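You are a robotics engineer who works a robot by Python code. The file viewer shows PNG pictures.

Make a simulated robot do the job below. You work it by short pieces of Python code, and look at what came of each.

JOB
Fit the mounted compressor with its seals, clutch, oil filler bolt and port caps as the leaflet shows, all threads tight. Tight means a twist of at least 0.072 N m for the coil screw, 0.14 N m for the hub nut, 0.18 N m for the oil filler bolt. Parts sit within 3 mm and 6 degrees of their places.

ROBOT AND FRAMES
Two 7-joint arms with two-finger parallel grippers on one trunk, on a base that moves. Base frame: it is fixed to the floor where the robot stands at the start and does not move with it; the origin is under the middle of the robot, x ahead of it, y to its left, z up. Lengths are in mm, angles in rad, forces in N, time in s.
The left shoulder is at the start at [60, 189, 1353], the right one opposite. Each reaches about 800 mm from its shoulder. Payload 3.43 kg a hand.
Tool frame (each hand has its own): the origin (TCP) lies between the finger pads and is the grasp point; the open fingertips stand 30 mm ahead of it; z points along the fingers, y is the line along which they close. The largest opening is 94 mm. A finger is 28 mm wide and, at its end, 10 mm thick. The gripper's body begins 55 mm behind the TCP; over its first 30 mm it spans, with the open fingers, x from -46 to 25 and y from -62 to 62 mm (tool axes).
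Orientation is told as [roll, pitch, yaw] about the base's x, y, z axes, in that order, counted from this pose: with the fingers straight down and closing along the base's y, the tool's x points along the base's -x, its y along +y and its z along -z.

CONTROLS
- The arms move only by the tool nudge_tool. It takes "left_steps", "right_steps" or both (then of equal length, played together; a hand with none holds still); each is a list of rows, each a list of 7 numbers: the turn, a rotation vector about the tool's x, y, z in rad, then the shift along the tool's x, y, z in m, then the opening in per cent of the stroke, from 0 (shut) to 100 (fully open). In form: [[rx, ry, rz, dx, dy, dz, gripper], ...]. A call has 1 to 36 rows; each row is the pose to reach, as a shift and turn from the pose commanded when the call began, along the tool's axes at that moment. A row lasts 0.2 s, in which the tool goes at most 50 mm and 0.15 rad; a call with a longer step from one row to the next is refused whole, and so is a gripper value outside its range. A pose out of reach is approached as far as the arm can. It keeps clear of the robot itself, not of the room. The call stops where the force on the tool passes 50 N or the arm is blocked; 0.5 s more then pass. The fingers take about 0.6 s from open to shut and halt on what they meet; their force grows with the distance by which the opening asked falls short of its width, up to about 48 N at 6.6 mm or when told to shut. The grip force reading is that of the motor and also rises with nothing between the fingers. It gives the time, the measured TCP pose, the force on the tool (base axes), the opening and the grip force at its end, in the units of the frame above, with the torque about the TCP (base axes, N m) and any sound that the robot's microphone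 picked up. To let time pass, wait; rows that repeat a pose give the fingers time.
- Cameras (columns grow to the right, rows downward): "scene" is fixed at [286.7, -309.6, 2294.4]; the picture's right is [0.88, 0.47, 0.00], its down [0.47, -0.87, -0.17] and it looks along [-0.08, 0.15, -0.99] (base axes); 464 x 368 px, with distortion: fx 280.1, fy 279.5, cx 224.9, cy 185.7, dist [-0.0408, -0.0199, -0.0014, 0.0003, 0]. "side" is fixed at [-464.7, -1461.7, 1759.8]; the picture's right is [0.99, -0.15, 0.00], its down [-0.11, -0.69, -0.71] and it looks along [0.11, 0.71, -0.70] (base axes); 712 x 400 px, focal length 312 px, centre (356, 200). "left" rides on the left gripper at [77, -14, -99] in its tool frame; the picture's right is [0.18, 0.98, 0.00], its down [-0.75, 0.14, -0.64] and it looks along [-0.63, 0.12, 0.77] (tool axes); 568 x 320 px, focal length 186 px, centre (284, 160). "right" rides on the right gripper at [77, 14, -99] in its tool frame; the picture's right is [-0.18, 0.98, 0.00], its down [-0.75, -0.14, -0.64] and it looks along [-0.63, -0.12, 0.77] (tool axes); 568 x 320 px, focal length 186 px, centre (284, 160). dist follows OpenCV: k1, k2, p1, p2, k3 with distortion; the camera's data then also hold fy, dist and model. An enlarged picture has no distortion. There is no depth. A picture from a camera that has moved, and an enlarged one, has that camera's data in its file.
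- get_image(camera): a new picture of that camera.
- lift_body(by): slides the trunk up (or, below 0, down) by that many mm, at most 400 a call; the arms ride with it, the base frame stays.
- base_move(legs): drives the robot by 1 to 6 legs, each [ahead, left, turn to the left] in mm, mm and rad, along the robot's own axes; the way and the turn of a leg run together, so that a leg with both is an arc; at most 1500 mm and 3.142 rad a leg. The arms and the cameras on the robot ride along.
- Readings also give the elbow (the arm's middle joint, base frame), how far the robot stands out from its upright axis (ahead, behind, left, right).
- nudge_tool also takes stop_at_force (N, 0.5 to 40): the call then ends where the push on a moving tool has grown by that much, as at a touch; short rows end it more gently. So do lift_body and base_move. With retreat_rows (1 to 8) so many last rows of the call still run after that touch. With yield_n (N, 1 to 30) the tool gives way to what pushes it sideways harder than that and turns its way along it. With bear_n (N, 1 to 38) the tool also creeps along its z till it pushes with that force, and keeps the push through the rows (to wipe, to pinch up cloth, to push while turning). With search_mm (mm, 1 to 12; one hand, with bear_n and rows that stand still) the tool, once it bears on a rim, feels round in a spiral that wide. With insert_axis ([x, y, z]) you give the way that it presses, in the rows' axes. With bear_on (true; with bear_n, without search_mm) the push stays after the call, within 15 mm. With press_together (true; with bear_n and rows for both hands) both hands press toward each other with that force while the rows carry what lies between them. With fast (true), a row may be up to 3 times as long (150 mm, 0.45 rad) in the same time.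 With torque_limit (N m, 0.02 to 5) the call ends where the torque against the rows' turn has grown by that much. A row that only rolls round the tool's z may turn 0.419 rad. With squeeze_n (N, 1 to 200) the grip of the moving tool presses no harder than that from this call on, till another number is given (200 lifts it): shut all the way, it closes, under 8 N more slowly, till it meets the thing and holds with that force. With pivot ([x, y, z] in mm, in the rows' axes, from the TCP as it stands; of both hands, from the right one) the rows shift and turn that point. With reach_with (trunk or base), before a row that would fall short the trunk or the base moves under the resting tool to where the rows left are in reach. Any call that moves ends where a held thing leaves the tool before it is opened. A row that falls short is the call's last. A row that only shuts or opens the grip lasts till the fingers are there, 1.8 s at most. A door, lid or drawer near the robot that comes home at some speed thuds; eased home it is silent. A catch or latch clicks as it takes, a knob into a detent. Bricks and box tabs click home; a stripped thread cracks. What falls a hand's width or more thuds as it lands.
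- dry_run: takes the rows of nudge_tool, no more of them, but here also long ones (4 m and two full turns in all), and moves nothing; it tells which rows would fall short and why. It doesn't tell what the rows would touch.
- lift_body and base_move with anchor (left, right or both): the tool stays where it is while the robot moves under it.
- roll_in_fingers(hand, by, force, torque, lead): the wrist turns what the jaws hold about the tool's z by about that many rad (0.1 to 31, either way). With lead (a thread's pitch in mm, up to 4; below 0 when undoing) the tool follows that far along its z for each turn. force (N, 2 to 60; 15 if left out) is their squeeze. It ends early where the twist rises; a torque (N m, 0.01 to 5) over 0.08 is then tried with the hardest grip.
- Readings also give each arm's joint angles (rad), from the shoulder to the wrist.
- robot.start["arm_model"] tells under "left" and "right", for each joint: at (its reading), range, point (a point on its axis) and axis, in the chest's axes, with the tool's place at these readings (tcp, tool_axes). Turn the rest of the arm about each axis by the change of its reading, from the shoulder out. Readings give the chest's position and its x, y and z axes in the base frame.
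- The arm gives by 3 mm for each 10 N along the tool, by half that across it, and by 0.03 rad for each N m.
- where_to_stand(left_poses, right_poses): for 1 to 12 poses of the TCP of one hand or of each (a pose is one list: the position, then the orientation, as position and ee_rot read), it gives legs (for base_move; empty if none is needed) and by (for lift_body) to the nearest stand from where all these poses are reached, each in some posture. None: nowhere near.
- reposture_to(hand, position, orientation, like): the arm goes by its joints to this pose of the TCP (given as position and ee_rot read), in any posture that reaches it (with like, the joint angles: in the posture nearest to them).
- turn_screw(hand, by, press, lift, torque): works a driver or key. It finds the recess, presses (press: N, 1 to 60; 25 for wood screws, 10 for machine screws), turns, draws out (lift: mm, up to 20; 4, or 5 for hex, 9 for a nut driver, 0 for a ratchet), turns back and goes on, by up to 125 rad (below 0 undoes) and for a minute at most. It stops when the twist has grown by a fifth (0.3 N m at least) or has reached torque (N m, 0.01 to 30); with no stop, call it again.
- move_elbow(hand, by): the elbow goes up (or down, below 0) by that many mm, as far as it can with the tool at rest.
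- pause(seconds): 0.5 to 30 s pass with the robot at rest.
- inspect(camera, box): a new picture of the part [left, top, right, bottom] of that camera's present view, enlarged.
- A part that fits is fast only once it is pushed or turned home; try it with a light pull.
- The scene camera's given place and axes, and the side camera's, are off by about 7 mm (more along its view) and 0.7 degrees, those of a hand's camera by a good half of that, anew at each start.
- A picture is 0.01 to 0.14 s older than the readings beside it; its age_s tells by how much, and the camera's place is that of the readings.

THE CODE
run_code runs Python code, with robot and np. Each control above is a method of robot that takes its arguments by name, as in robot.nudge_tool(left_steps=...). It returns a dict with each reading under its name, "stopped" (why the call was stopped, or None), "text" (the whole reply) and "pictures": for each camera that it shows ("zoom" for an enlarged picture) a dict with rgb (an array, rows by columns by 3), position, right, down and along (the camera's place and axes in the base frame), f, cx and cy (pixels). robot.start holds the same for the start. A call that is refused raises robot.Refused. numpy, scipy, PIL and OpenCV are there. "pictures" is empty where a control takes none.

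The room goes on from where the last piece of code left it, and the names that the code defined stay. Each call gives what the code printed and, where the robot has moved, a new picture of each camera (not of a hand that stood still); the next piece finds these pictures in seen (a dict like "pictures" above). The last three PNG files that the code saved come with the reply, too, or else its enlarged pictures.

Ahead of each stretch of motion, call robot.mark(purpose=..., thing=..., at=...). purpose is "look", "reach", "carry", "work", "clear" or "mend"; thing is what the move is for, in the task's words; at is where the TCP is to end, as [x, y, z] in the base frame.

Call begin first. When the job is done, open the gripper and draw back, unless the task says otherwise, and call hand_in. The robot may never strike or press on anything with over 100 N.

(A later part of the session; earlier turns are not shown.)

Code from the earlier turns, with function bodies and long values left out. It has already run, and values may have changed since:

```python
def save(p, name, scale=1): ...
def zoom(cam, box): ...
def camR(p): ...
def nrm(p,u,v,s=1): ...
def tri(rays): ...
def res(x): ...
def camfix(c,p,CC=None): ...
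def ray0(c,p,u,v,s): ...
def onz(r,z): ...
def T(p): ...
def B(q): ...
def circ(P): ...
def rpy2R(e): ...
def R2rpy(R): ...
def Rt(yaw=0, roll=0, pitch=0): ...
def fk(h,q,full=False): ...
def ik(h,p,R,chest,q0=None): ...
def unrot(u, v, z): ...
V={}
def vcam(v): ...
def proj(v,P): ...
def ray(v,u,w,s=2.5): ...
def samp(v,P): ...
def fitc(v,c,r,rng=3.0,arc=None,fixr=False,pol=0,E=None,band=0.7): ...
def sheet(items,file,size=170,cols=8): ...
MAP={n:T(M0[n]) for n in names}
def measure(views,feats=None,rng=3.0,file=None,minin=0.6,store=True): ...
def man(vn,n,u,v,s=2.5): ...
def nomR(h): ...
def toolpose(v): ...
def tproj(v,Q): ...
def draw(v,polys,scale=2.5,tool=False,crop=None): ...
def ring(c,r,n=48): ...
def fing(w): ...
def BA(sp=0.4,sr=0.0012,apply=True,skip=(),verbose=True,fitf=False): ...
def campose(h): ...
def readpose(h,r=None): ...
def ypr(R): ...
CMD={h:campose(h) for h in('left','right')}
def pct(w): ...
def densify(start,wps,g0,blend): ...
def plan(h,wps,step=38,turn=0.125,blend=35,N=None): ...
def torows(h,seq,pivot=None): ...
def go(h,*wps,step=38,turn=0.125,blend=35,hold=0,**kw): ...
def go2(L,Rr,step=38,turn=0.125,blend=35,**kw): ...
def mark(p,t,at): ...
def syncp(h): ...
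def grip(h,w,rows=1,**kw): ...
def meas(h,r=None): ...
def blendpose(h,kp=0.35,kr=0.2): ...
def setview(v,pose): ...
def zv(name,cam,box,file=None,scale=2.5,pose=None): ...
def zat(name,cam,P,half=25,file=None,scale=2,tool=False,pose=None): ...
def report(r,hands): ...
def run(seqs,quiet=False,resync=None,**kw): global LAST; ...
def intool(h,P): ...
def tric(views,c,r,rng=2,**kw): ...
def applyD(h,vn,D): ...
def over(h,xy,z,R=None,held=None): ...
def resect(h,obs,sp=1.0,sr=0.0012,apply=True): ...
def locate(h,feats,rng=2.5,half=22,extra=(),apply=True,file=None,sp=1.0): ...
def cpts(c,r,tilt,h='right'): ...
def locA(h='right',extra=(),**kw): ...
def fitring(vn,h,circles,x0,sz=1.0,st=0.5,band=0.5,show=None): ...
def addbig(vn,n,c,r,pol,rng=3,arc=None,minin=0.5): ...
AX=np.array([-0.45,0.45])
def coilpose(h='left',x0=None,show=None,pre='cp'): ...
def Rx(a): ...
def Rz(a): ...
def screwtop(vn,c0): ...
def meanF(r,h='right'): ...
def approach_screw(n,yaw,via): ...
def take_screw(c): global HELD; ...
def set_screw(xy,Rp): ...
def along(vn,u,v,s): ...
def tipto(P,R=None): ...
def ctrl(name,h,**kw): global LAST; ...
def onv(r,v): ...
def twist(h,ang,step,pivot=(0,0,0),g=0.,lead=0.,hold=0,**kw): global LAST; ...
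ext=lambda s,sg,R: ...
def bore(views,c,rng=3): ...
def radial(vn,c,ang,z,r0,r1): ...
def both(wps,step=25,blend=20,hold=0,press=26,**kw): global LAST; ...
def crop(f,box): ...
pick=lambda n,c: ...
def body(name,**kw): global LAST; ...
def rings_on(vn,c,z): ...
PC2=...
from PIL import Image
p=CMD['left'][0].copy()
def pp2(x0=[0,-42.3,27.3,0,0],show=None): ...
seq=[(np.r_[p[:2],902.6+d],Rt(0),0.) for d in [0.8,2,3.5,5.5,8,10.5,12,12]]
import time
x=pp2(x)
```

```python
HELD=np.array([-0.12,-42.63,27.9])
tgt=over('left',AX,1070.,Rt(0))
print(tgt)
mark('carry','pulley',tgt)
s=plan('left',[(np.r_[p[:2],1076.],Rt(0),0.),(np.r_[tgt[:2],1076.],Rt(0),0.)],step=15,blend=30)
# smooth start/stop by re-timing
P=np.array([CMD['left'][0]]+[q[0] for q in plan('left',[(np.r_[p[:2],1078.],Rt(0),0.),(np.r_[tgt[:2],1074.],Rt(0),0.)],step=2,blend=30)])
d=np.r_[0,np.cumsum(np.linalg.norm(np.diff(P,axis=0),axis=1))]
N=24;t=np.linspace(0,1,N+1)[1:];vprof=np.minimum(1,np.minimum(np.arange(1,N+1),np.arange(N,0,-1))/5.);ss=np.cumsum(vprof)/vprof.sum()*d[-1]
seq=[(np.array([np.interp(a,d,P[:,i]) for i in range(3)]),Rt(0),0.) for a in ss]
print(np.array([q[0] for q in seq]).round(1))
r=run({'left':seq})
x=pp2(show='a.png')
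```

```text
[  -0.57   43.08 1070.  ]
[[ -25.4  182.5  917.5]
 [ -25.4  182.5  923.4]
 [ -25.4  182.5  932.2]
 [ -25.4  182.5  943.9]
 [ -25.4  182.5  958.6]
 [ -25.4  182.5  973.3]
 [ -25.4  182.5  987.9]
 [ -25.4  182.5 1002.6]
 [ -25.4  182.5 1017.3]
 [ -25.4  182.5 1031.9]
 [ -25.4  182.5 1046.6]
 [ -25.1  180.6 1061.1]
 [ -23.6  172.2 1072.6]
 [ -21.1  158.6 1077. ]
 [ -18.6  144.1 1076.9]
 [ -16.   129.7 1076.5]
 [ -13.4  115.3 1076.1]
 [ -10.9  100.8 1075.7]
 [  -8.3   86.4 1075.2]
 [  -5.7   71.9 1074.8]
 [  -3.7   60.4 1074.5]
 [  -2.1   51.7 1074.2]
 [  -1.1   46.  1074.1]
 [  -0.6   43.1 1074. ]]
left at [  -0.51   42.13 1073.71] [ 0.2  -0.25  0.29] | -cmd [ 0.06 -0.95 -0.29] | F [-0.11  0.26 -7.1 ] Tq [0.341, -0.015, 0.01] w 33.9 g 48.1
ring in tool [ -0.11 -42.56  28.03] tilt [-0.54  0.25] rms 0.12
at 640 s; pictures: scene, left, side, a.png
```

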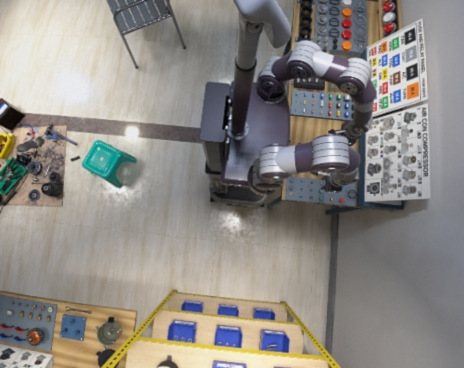

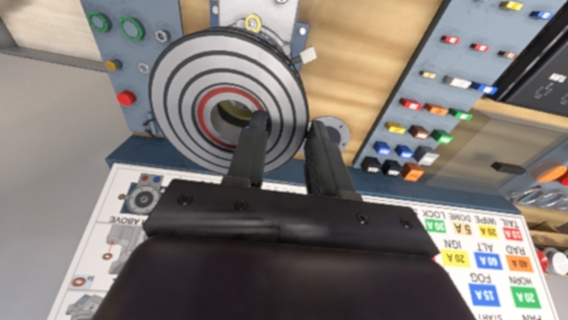

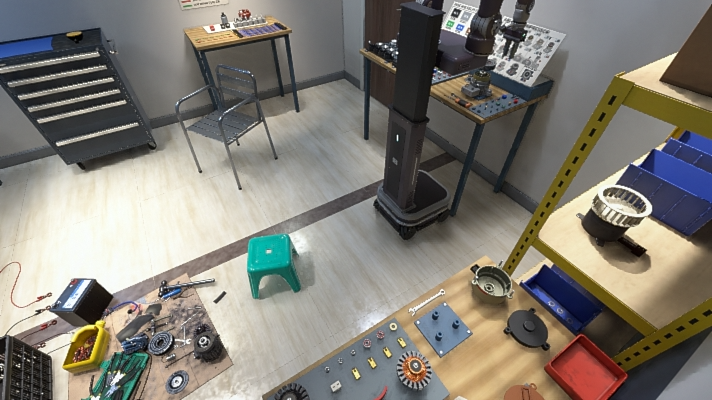

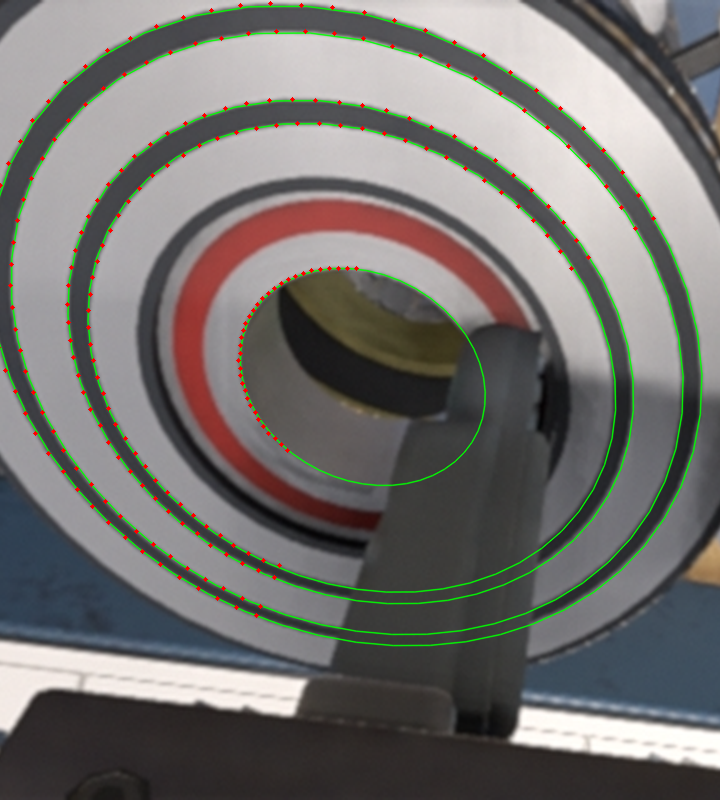

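```python
mark('carry','pulley',[tgt[0],tgt[1],1043.5])
seq=[(np.r_[tgt[:2],z],Rt(0),0.) for z in [1071,1065,1057,1050,1045.5,1043.5]]
r=run({'left':seq})
x=pp2([-0.11,-42.56,28.03,-0.009,0.004],show='a.png')
zat('st','left',[AX[0],AX[1],1011],27,'b.png')
f=fitc('st',[AX[0],AX[1],1011],3.05,2.5);print(f and (f['c'],f['r'],f['inl']))
print('pulley face',CMD['left'][0]+CMD['left'][1]@x[:3])
```

```text
left at [  -0.24   42.87 1043.09] [ 0.17 -0.02  0.23] | -cmd [ 0.33 -0.21 -0.41] | F [ 0.51  0.44 -7.4 ] Tq [0.339, 0.03, 0.0] w 33.9 g 48.5
ring in tool [ -0.12 -42.59  28.1 ] tilt [-0.51  0.22] rms 0.125
(array([  -0.29,   -0.45, 1011.  ]), np.float64(3.048289108877666), np.float64(0.9333333333333333))
pulley face [  -0.45    0.49 1015.4 ]
at 642 s; pictures: scene, left, side, a.png, b.png
```

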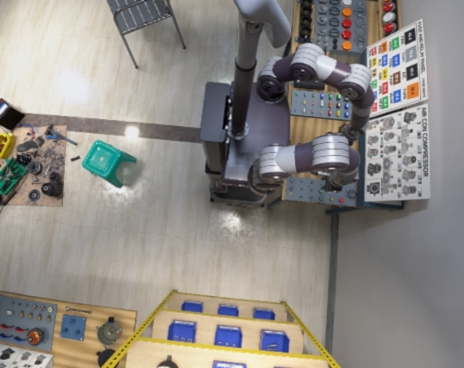

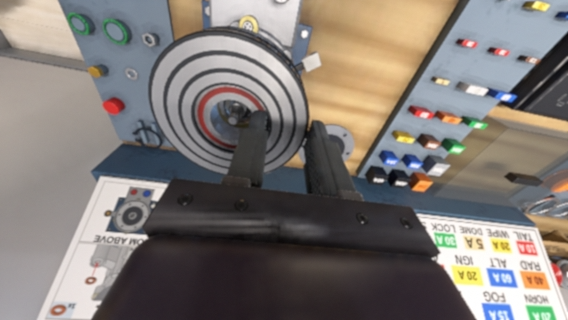

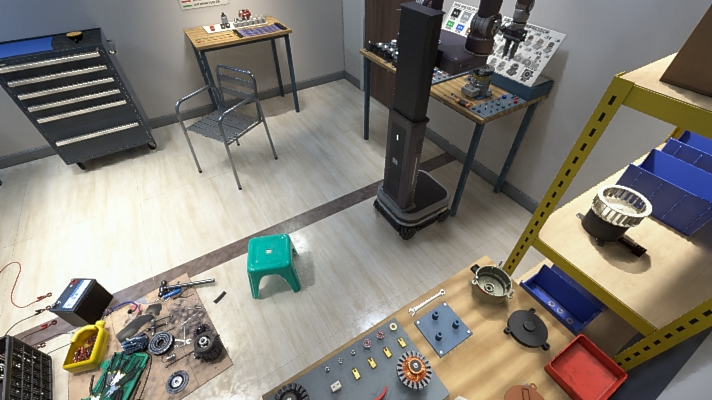

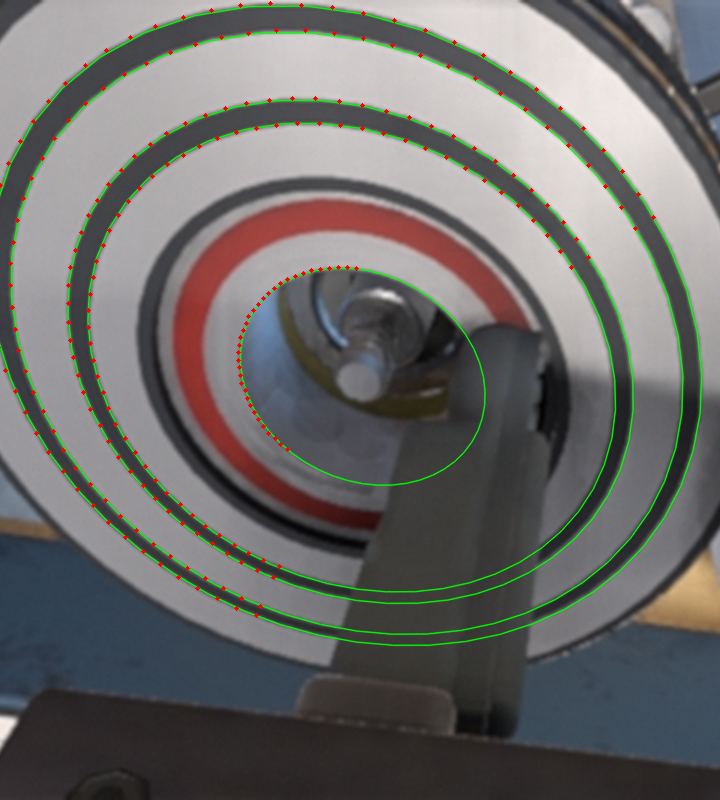

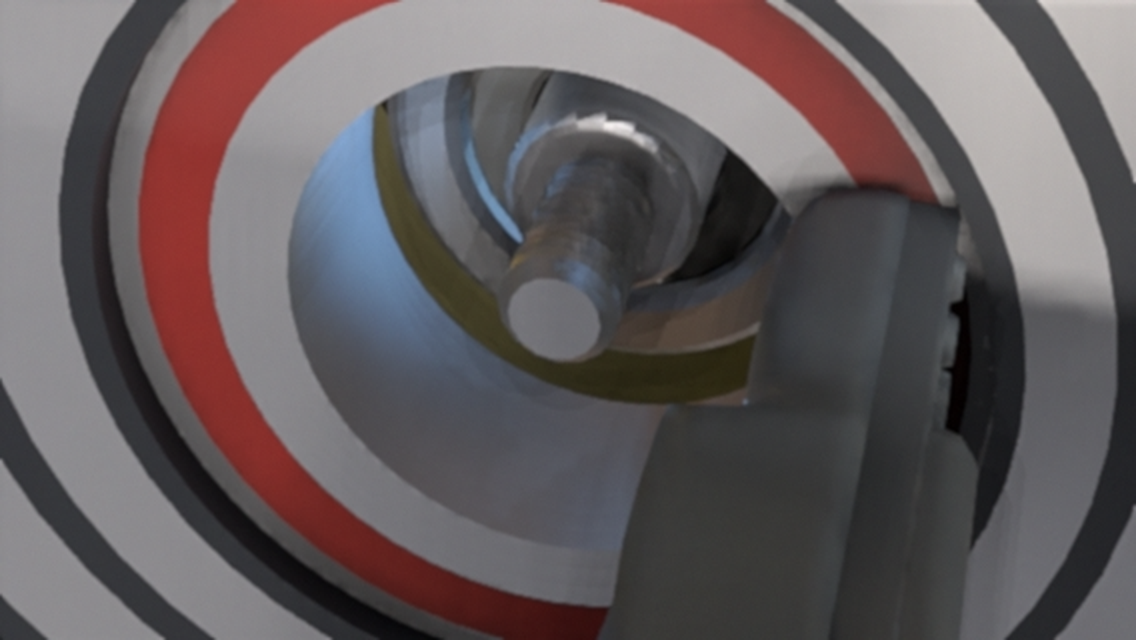

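```python
pv=intool('left',[-0.47,0.53,1011.])
R1=Rt(0,-0.4,0);c=np.array([-0.42,-0.40,1011.])
p1=c-R1@pv;print(p1)
mark('carry','pulley',[p1[0],p1[1],1018])
seq=[(p1,R1,0.)]+[(p1-[0,0,d],R1,0.) for d in [0.5,1.5,2.5,3.5,4.5,6,8,11,14,17,20,23,25]]
r=run({'left':seq},stop_at_force=5)
x=pp2([-0.11,-42.56,28.03,-0.009,0.004],show='a.png')
print(meanF(robot.pause(seconds=0.5),'left'))
```

```text
[  -0.52   42.38 1043.2 ]
left at [  -0.14   42.4  1018.28] [-0.22 -0.09  0.16] | -cmd [0.38 0.03 0.08] | F [-1.93  0.06 -7.9 ] Tq [0.305, 0.001, -0.04] w 33.9 g 47.7
ring in tool [ -0.11 -42.6   28.23] tilt [-0.45  0.22] rms 0.126
[-0.98  0.37 -7.76]
at 645 s; pictures: scene, left, side, a.png
```

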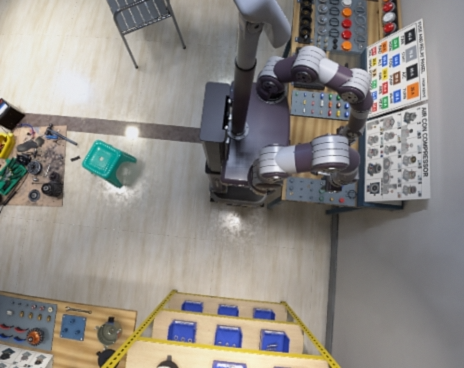

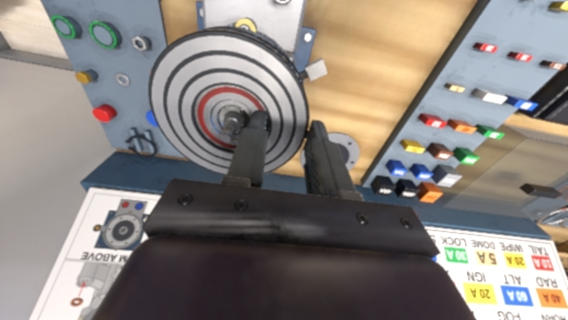

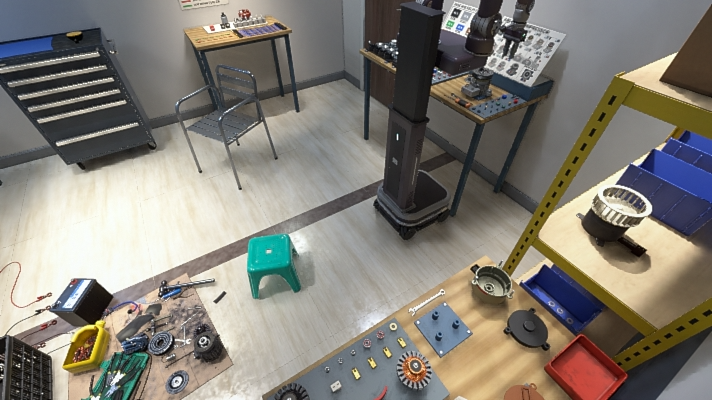

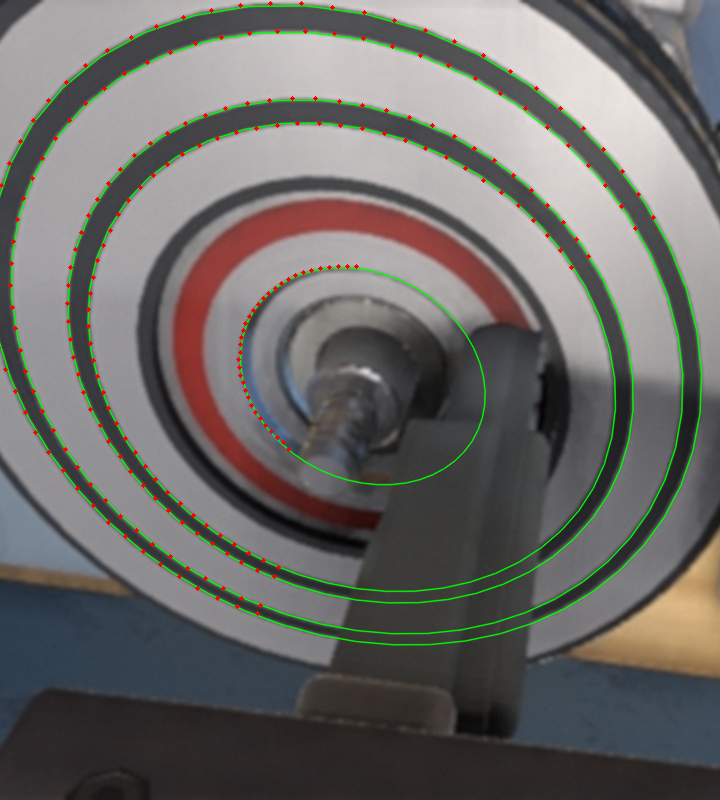

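```python
p2=CMD['left'][0].copy();p2[0]-=0.15
mark('carry','pulley',[p2[0],p2[1],1014])
seq=[(p2-[0,0,d],R1,0.) for d in np.arange(0.8,10,0.8)]
r=run({'left':seq},stop_at_force=4)
x=pp2([-0.11,-42.56,28.03,-0.009,0.004],show='a.png')
print(meanF(robot.pause(seconds=0.5),'left'))
```

```text
left at [  -0.35   41.78 1016.99] [-0.34 -0.05  0.17] | -cmd [ 0.32 -0.59  8.39] | F [-1.05  0.34 -7.1 ] Tq [0.333, 0.043, -0.1] w 33.9 g 47.9
NOTE stopped in row 4 (left hand): the force on the tool changed by as much as was asked; the commanded pose now lies on the row's line, as far along as the tool got ["stopped in row 4 (left hand): the force on the tool changed by as much as was asked; the commanded pose now lies on the row's line, as far along as the tool got"]
ring in tool [ -0.09 -42.58  28.09] tilt [-0.56  0.27] rms 0.134
[-0.75  0.09 -6.6 ]
at 647 s; pictures: scene, side, a.png
```

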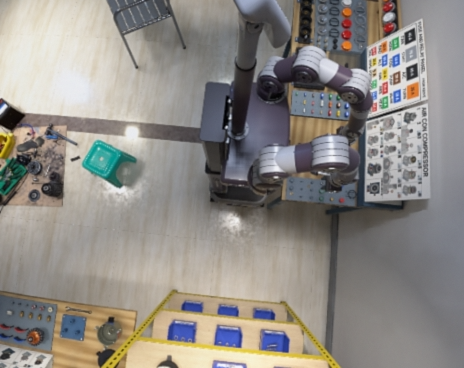

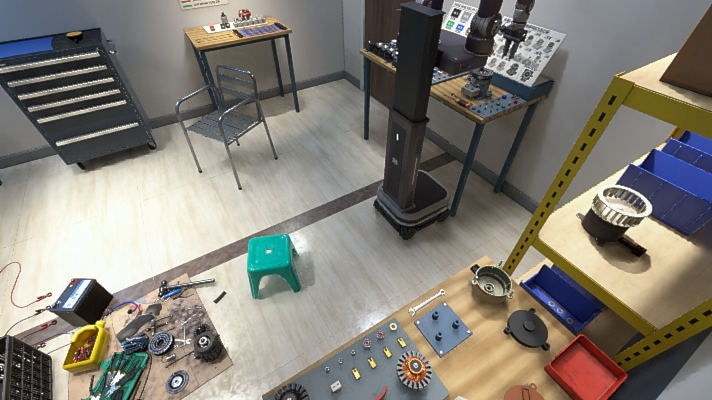

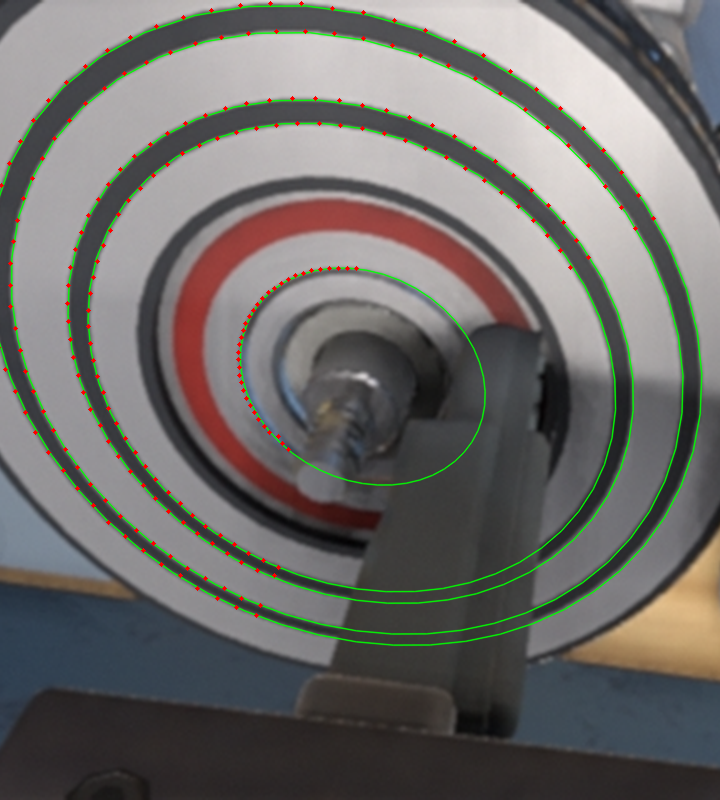

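```python
CMD['left']=(np.r_[p2[:2],1017.0],R1)
mark('clear','pulley',[p2[0],p2[1],1017.5])
r=run({'left':[(np.r_[p2[:2],1017.0],R1,pct(42))]*2+[(np.r_[p2[:2],1017.5],R1,pct(42))]})
zat('pp','left',[0,-42.3,31],75,tool=True)
best=None
for z in [28.5,30,31.5,33,34.5,36]:
    x=fitring('pp','left',PC2[:4],[-0.1,-42.6,z,-0.008,0.004],sz=3,st=[.1,.1],band=1.2)
```

```text
left at [   0.06   41.02 1016.8 ] [-0.33 -0.09  0.22] | -cmd [ 0.73 -1.36 -0.7 ] | F [ 1.24 -0.42  0.5 ] Tq [-0.025, -0.033, -0.01] w 41.7 g 0.1
ring in tool [ -0.79 -43.14  31.22] tilt [ 2.42 -0.84] rms 0.371
ring in tool [ -0.01 -42.68  29.72] tilt [0.22 0.58] rms 0.359
ring in tool [  1.45 -41.12  28.42] tilt [-4.13 -2.47] rms 0.249
ring in tool [  0.83 -41.74  32.76] tilt [-0.64  0.33] rms 0.125
ring in tool [  0.83 -41.73  32.75] tilt [-0.63  0.34] rms 0.13
ring in tool [  0.85 -41.7   32.65] tilt [-0.73  0.33] rms 0.126
at 648 s; pictures: scene, left, side, 1033_zoom.png
```

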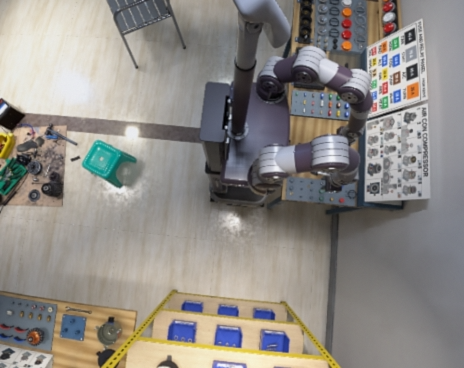

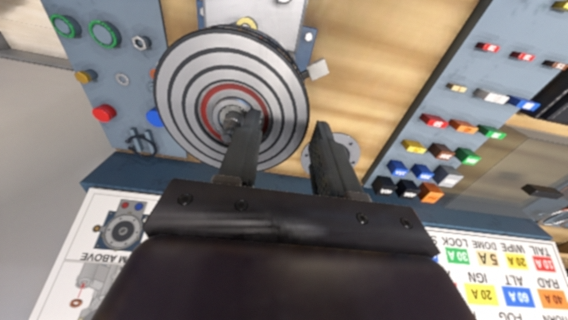

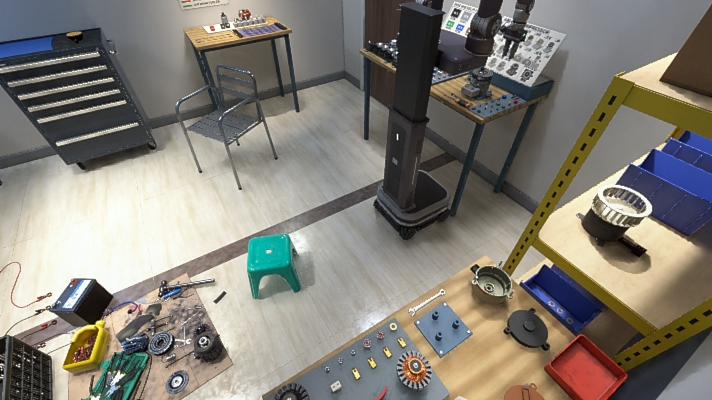

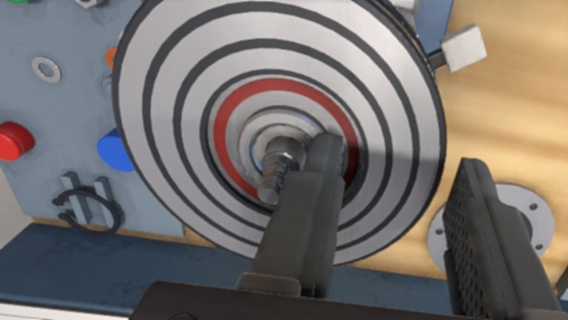

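```python
cL=np.array([p2[0]-0.83,p2[1]-41.73]);print(cL)
mark('work','pulley',[cL[0],cL[1],1014])
go('left',(np.r_[p2[:2],1050],Rt(0),pct(50)),(np.r_[cL,1050],Rt(0),pct(62)),(np.r_[cL,1019],Rt(0),pct(62)),step=25,blend=6)
seq=[(np.r_[cL,1019-d],Rt(0),pct(62)) for d in np.arange(1.2,17,1.2)]
r=run({'left':seq},stop_at_force=22)
zat('pp','left',[0,0,30],75,'b.png',tool=True)
x=fitring('pp','left',[(a,b,[-60,60],d) for a,b,c,d in PC2[:4]],[0,0,30.3,0,0],sz=3,st=[.1,.1],band=1.2,show='a.png')
print(CMD['left'][0]+CMD['left'][1]@x[:3]);print(meanF(robot.pause(seconds=0.5),'left'))
```

```text
[-1.5   0.65]
left at [  -2.18    1.16 1019.23] [-0.13 -0.32  0.41] | -cmd [-0.68  0.52  0.23] | F [-0.15  0.17  0.8 ] Tq [-0.021, -0.024, 0.01] w 62.3 g 0.0
left at [   0.3     0.7  1014.48] [ 0.03 -0.21  0.46] | -cmd [ 1.8   0.05 12.28] | F [ 0.62 -1.35  2.2 ] Tq [0.041, -0.006, -0.03] w 61.6 g 0.0
NOTE stopped in row 12 (left hand): the force on the tool changed by as much as was asked; the commanded pose now lies on the row's line, as far along as the tool got ["stopped in row 12 (left hand): the force on the tool changed by as much as was asked; the commanded pose now lies on the row's line, as far along as the tool got"]
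ring in tool [ 0.81 -0.76 29.2 ] tilt [ 0.4  -2.44] rms 0.08
[ -0.4   -0.06 985.29]
[-0.13 -0.44  2.67]
at 654 s; pictures: scene, left, side, b.png, a.png
```

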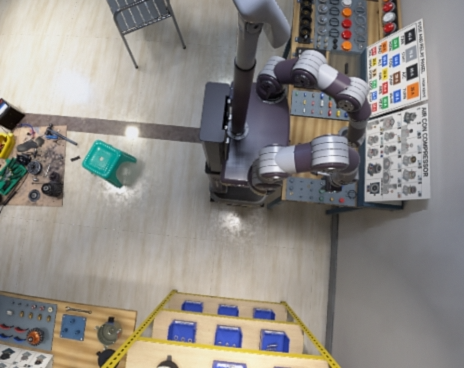

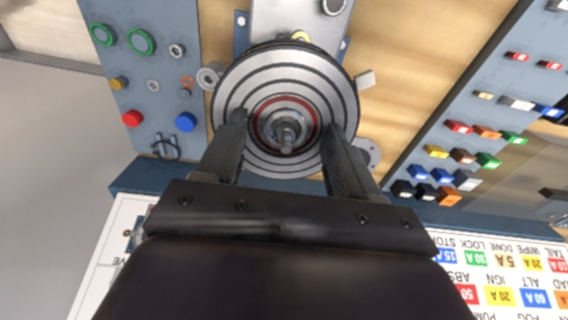

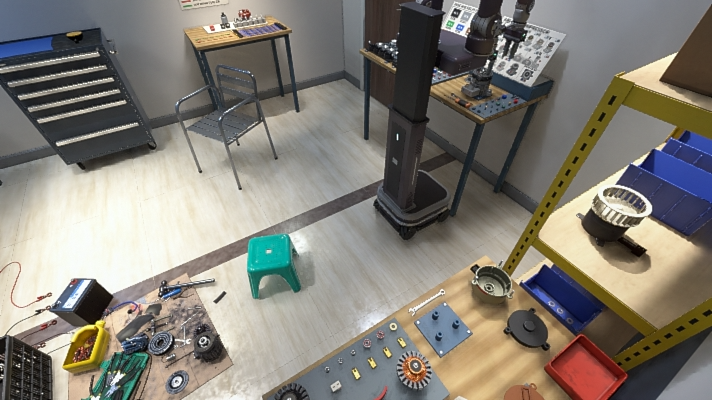

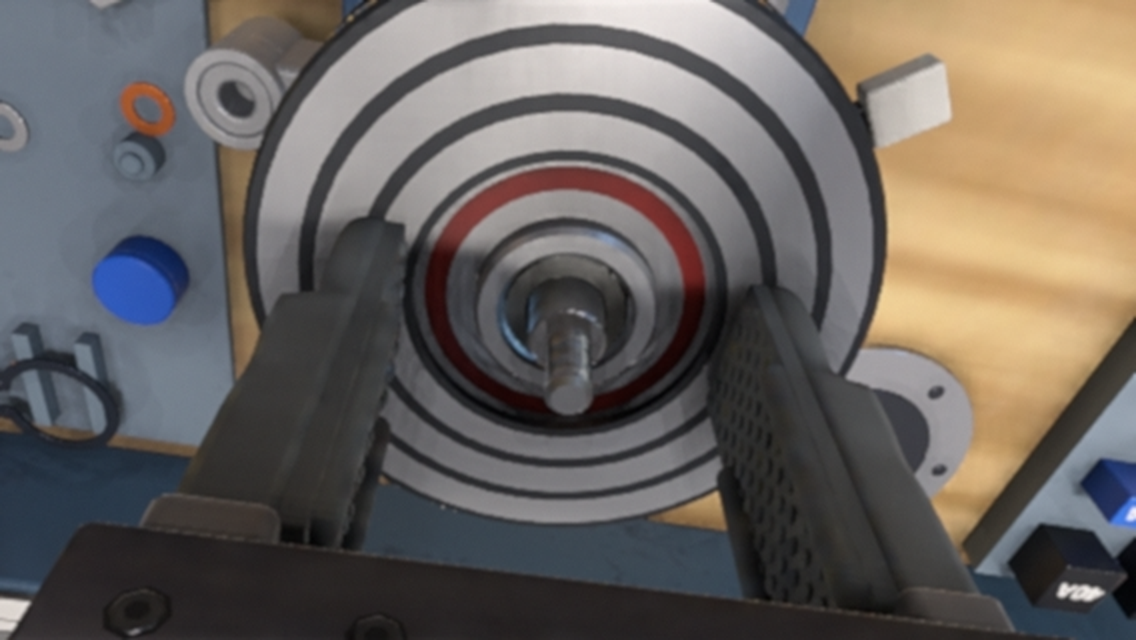

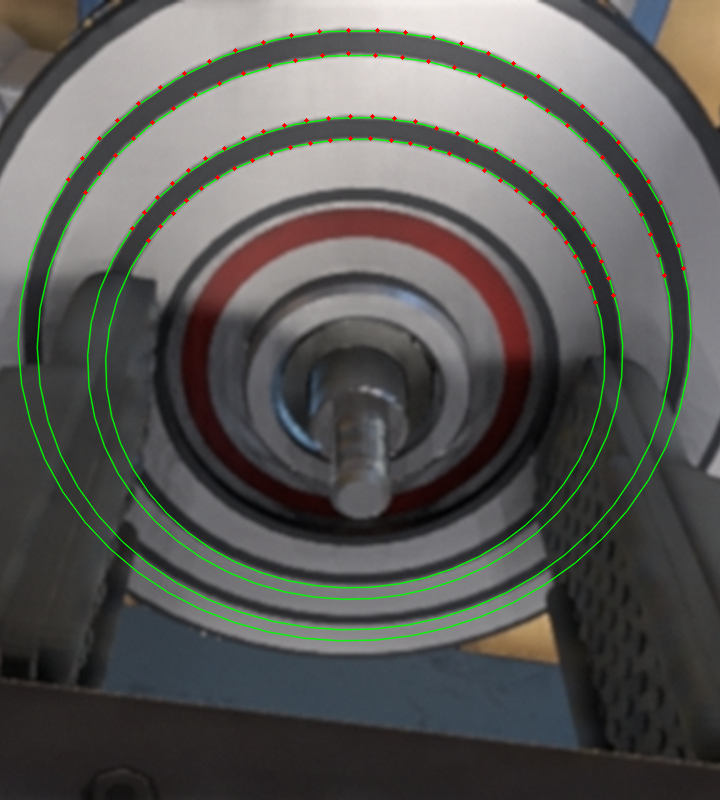

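```python
x=fitring('pp','left',[(a,b,[-65,55,155,195],d) for a,b,c,d in PC2[:4]],[0.8,-0.5,30.3,0,0],sz=3,st=[.1,.1],band=1.2)
print(CMD['left'][0]+CMD['left'][1]@x[:3])
locate('left',['oil','cu','wash','pS','oS','oD'],file='c.png')
zat('nose','left',[0,0,984],27,'a.png')
zat('clipL','left',MAP['clip'],27,'b.png')
r=robot.inspect(camera='scene',box=[340,170,380,202]);a=r['pictures']['zoom']['rgb']
Image.fromarray(a).rotate(90,expand=True).resize((a.shape[0]*2,a.shape[1]*2),Image.LANCZOS).save('c.png')
```

```text
ring in tool [ 0.79 -0.73 31.15] tilt [0.12 0.41] rms 0.132
[ -0.37  -0.02 983.33]
['_oil', '_cu', '_wash', '_oD'] resect [-0.2   0.06 -0.59] [ 0.01 -0.03 -0.1 ] n 4 res 4.1 -> [   0.1     0.76 1013.9 ]
at 654 s; pictures: a.png, b.png, c.png
```

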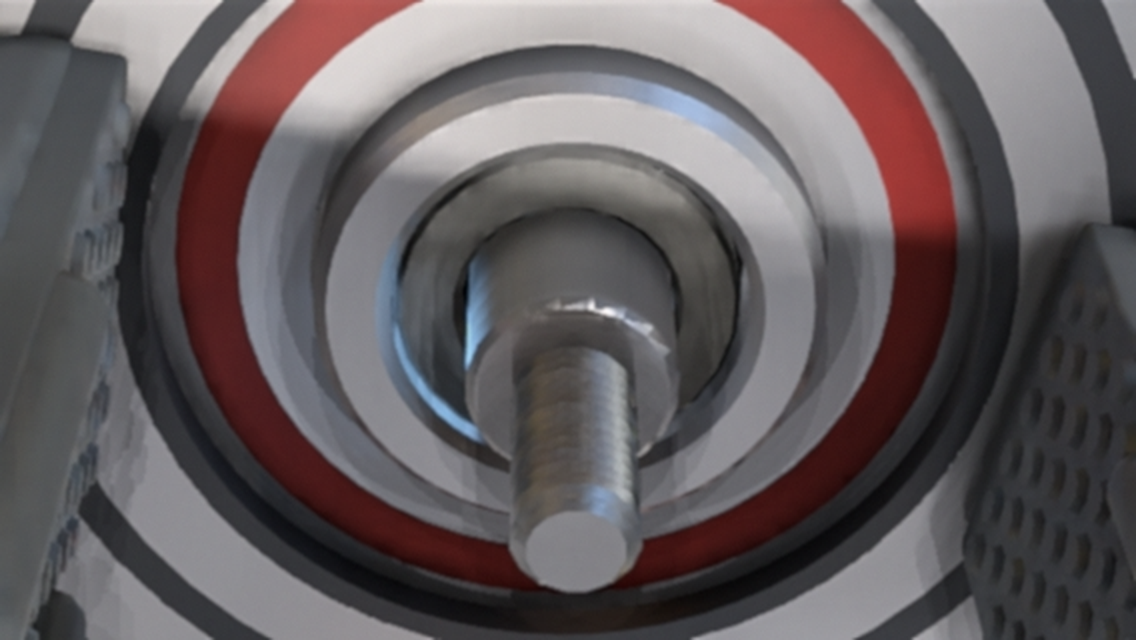

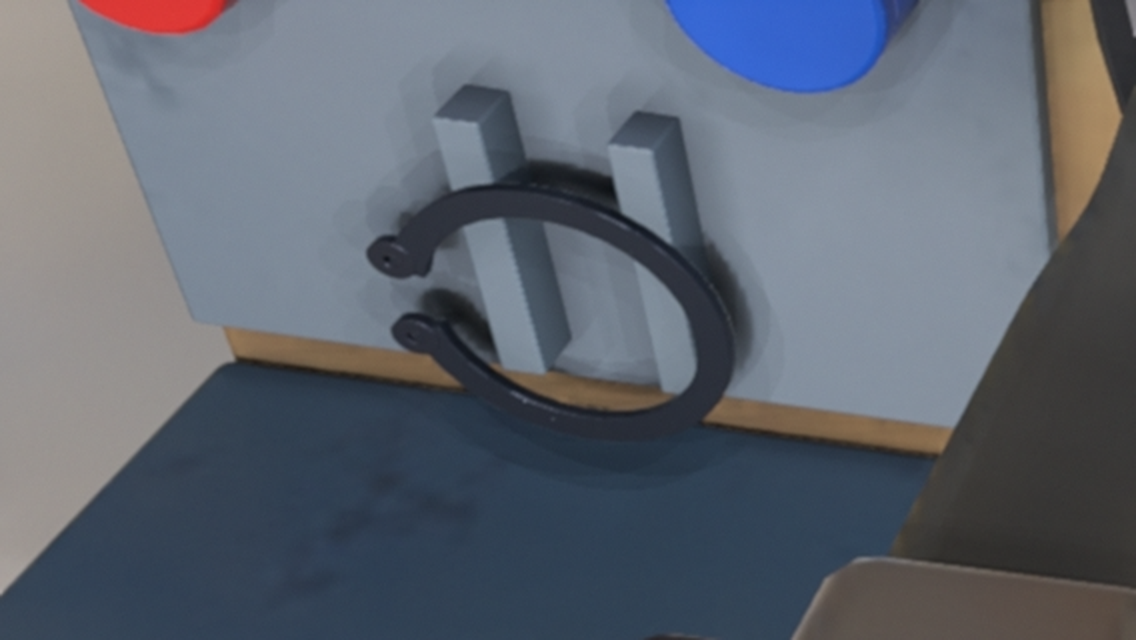

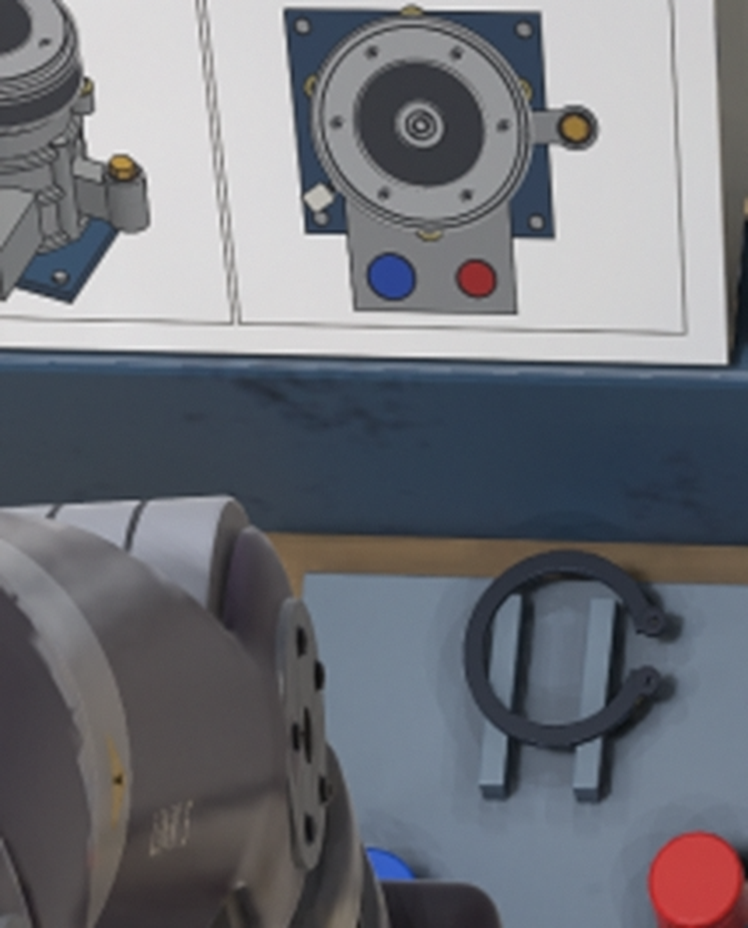

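```python
for nm,uv in dict(nb1=(466,85),nb2=(510,91),fb=(572,337),r2nb1=(637,111),r2nb2=(680,117)).items():
    print(nm,onz(ray('clipL',*uv,2),855.1))
for z in [861,862,863,864,865]:
    print(z,[onz(ray('clipL',*uv,2),z)[:2].round(1).tolist() for uv in [(433,118),(479,121),(502,369),(547,373),(608,145),(652,149),(662,389)]])
# ring inner top edge & outer
def rect(v,c,z,half=32,h=0.08):
    g=np.arange(-half,half,h);X,Y=np.meshgrid(g,g)
    im,uv=samp(V[v],np.stack([c[0]-Y,c[1]-X,np.full_like(X,z)],-1));return np.clip(im,0,255).astype(np.uint8)
Image.fromarray(rect('clipL',[145,-172],864.4)).save('a.png')
zat('clipS','scene',MAP['clip'],12)
Image.fromarray(rect('clipS',[145,-172],864.4)).save('b.png')
print([k for k in V.keys() if not k.startswith('_')])
```

```text
nb1 [ 117.22 -183.26  855.1 ]
nb2 [ 117.1  -177.63  855.1 ]
fb [ 160.49 -178.01  855.1 ]
r2nb1 [ 117.23 -161.32  855.1 ]
r2nb2 [ 117.15 -155.72  855.1 ]
861 [[119.1, -185.0], [118.4, -179.1], [163.3, -185.6], [162.9, -179.3], [119.2, -162.9], [118.8, -157.2], [162.9, -163.3]]
862 [[118.3, -184.4], [117.7, -178.5], [162.3, -185.0], [161.9, -178.7], [118.5, -162.3], [118.0, -156.6], [162.0, -162.8]]
863 [[117.5, -183.7], [116.9, -177.8], [161.4, -184.3], [161.0, -178.0], [117.7, -161.7], [117.2, -156.1], [161.0, -162.2]]
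864 [[116.8, -183.0], [116.1, -177.2], [160.4, -183.6], [160.0, -177.4], [116.9, -161.2], [116.5, -155.5], [160.1, -161.6]]
865 [[116.0, -182.4], [115.3, -176.5], [159.5, -183.0], [159.1, -176.8], [116.1, -160.6], [115.7, -155.0], [159.1, -161.0]]
['R1a', 'R1b', 'L1a', 'R1c', 'L1b', 'L1c', 'L1d', 'R1d', 'S0a', 'S0b', 'D0', 'L0a', 'L0b', 'R0a', 'L0c', 'R0b', 'Rf1', 'Rf2', 'Lf1', 'Lf2', 'R2a', 'R2b', 'R2c', 'R2d', 'R2e', 't', 'R3a', 'R3b', 'R4a', 'R4b', 'L2a', 'R5', 'R6', 'L6', 'R7', 'R8a', 'R8b', 'R8c', 'R9', 'R10', 'R12', 'R13', 'L13', 'L14a', 'R14a', 'L14b', 'L14c', 'R14b', 'R14c', 'R14d', 'cp1', 'cp2', 'L15a', 'L15b', 'R15', 'L16', 'R16', 'R16b', 'L17a', 'R18a', 'R18b', 'R19', 'D19', 'S19', 'R20', 'D20', 'R21', 'R22', 'sc', 'sc2', 'R23', 'R24', 'L25', 'L26', 'R27', 'D27', 'L27', 'R28', 'L28', 'L29', 'R29', 'R30', 'L30', 'R31', 'D31', 'L32', 'R32', 'L33', 'R33', 'L33b', 'R33b', 'D34', 'L35', 'R35', 'D36', 'D36b', 'S36', 'S37', 'D38', 'S38', 'L39', 'pp', 'st', 'nose', 'clipL', 'clipS']
at 654 s; pictures: a.png, b.png
```

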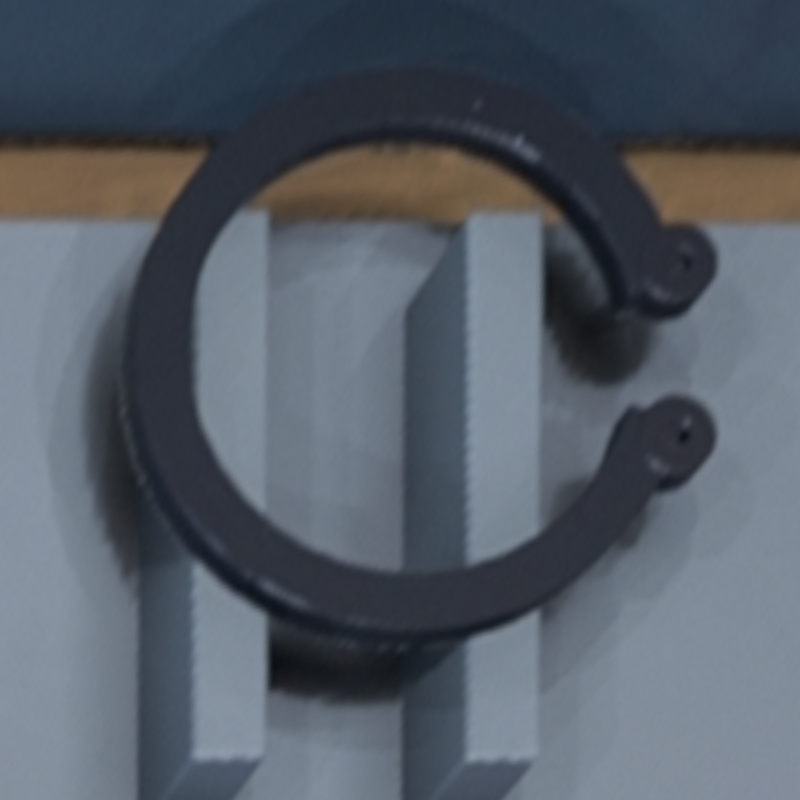

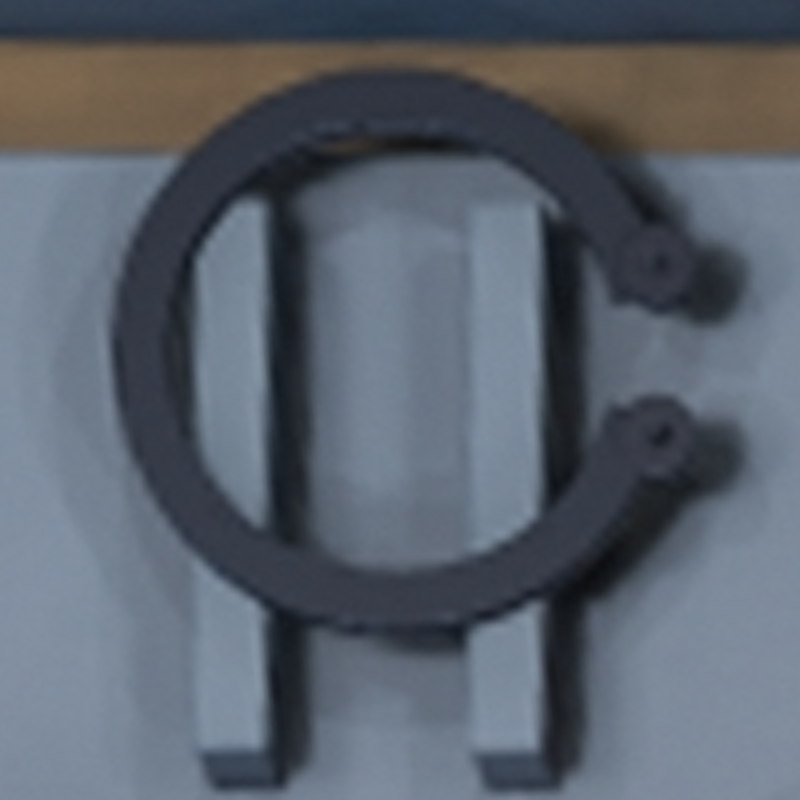

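```python
zv('lf1','left',[100,150,240,320-0],'a.png',2)
zv('lf2','scene',[350,150,435,210],'b.png',2)
r=robot.inspect(camera='side',box=[470,10,550,100]);a=r['pictures']['zoom']['rgb']
Image.fromarray(a).resize((a.shape[1]*2,a.shape[0]*2),Image.LANCZOS).save('c.png')
print(V['lf1']['rgb'].shape,V['lf2']['rgb'].shape)
```

```text
(320, 568, 3) (374, 464, 3)
at 654 s; pictures: a.png, b.png, c.png
```

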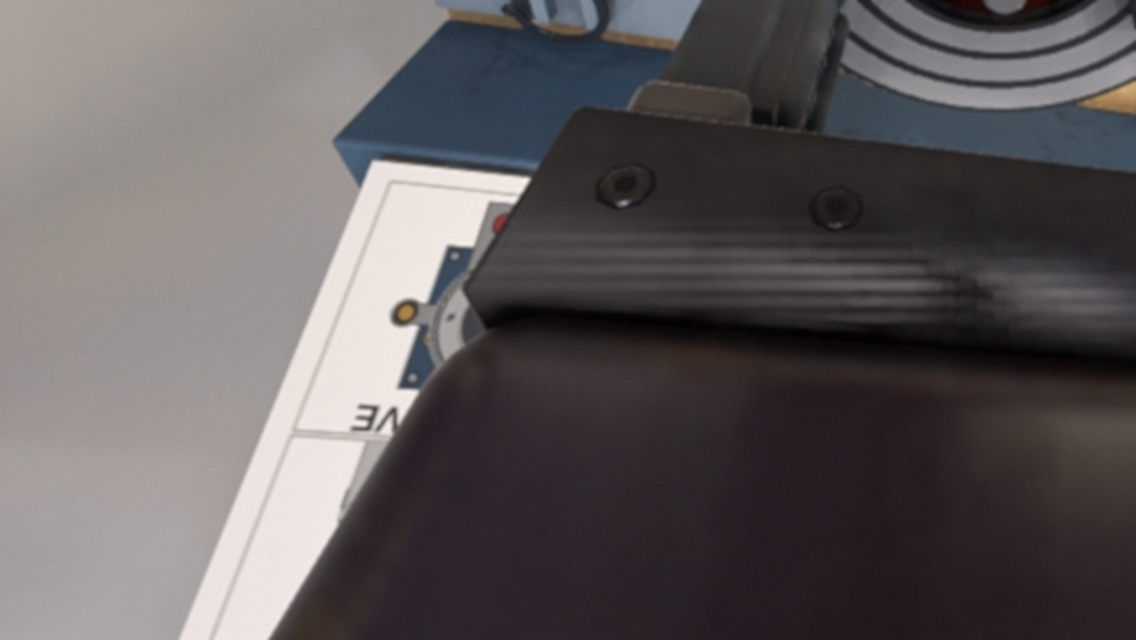

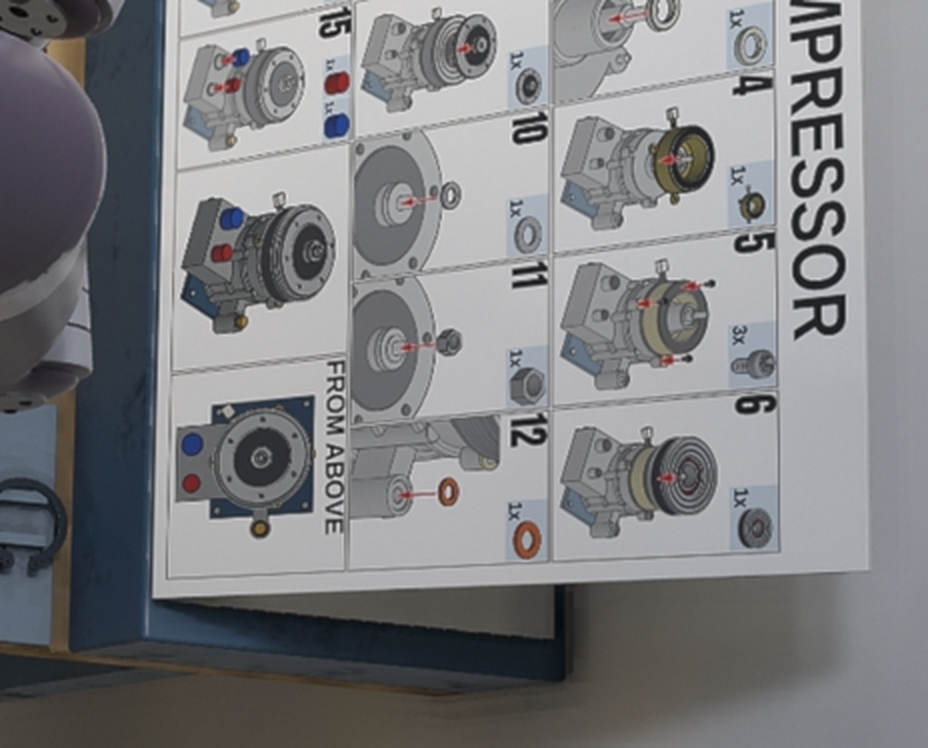

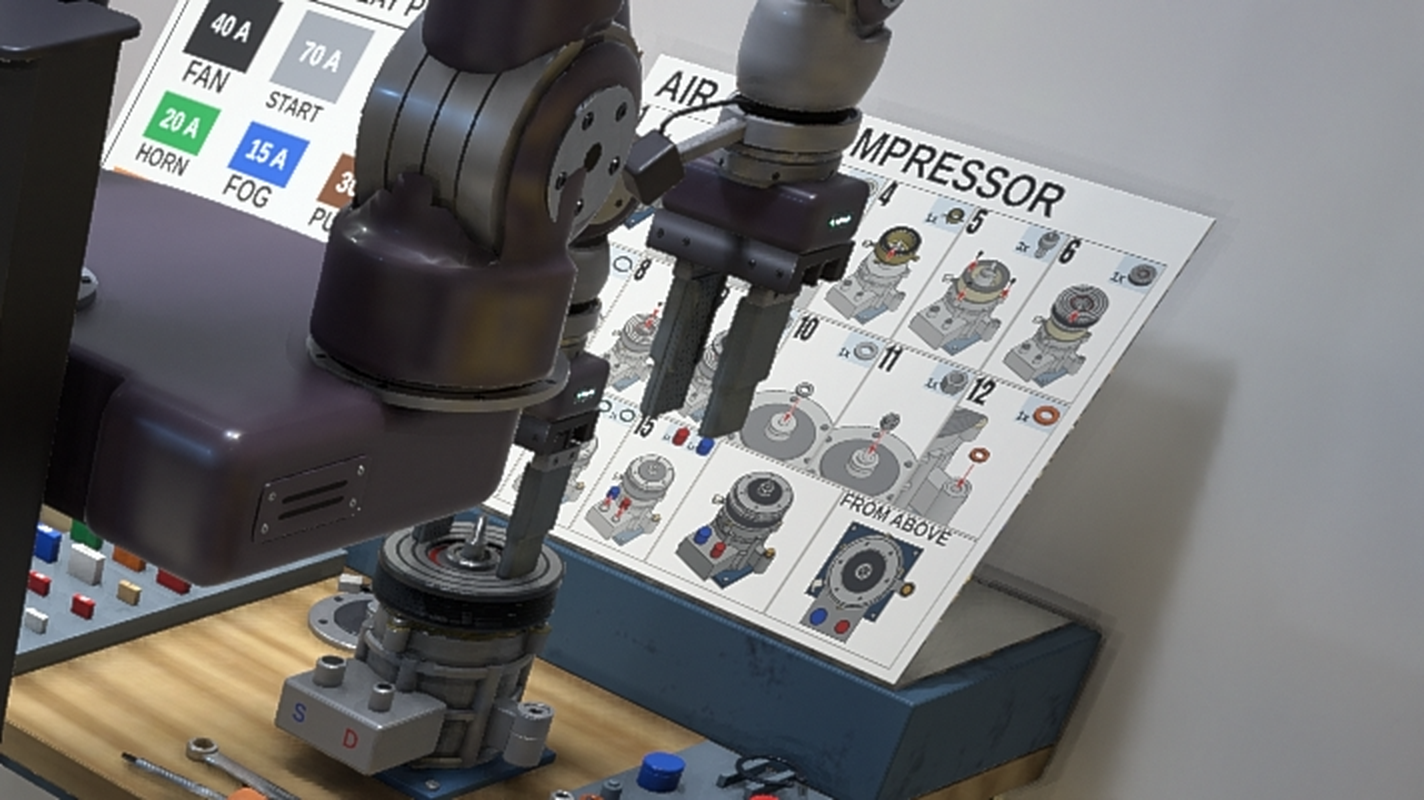

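```python
print(tri([ray('lf1',372,160,2),ray('lf2',153,598,2)]))
print(tri([ray('lf1',293,433,2),ray('lf2',348,571,2)]))
print(tri([ray('lf1',333,141,2),ray('lf2',142,637,2)]))
print(Rt(0,0,-5)@np.array([0,0,1.]),Rt(0)@np.array([1,0,0.]))
f=fitc('clipL',[148.6,-171.8,865.2],17.7,2.5,arc=[-40,250]);print(f['c'],f['r'],f['inl'])
f2=fitc('clipL',[148.6,-171.8,865.2],22.2,2.5,arc=[-40,250]);print(f2['c'],f2['r'],f2['inl'])
sheet([('i',f['vis']),('o',f2['vis'])],'a.png',450)
for z in [864.4,865.2,866]: print(z,onz(ray('clipL',386,258,2),z),onz(ray('clipL',411,334,2),z))
```

```text
[ 180.87 -215.22  934.2 ]
[ 228.62 -206.52 1015.78]
[ 179.74 -233.29  927.59]
[ 0.09  0.   -1.  ] [-1.  0.  0.]
[ 148.33 -172.39  865.2 ] 17.77209283535337 0.7708333333333334
[ 146.93 -171.43  865.2 ] 22.168638553684534 0.5416666666666666
864.4 [ 142.02 -194.7   864.4 ] [ 155.66 -194.64  864.4 ]
865.2 [ 141.32 -194.13  865.2 ] [ 154.92 -194.07  865.2 ]
866 [ 140.62 -193.56  866.  ] [ 154.17 -193.5   866.  ]
at 654 s; pictures: a.png
```

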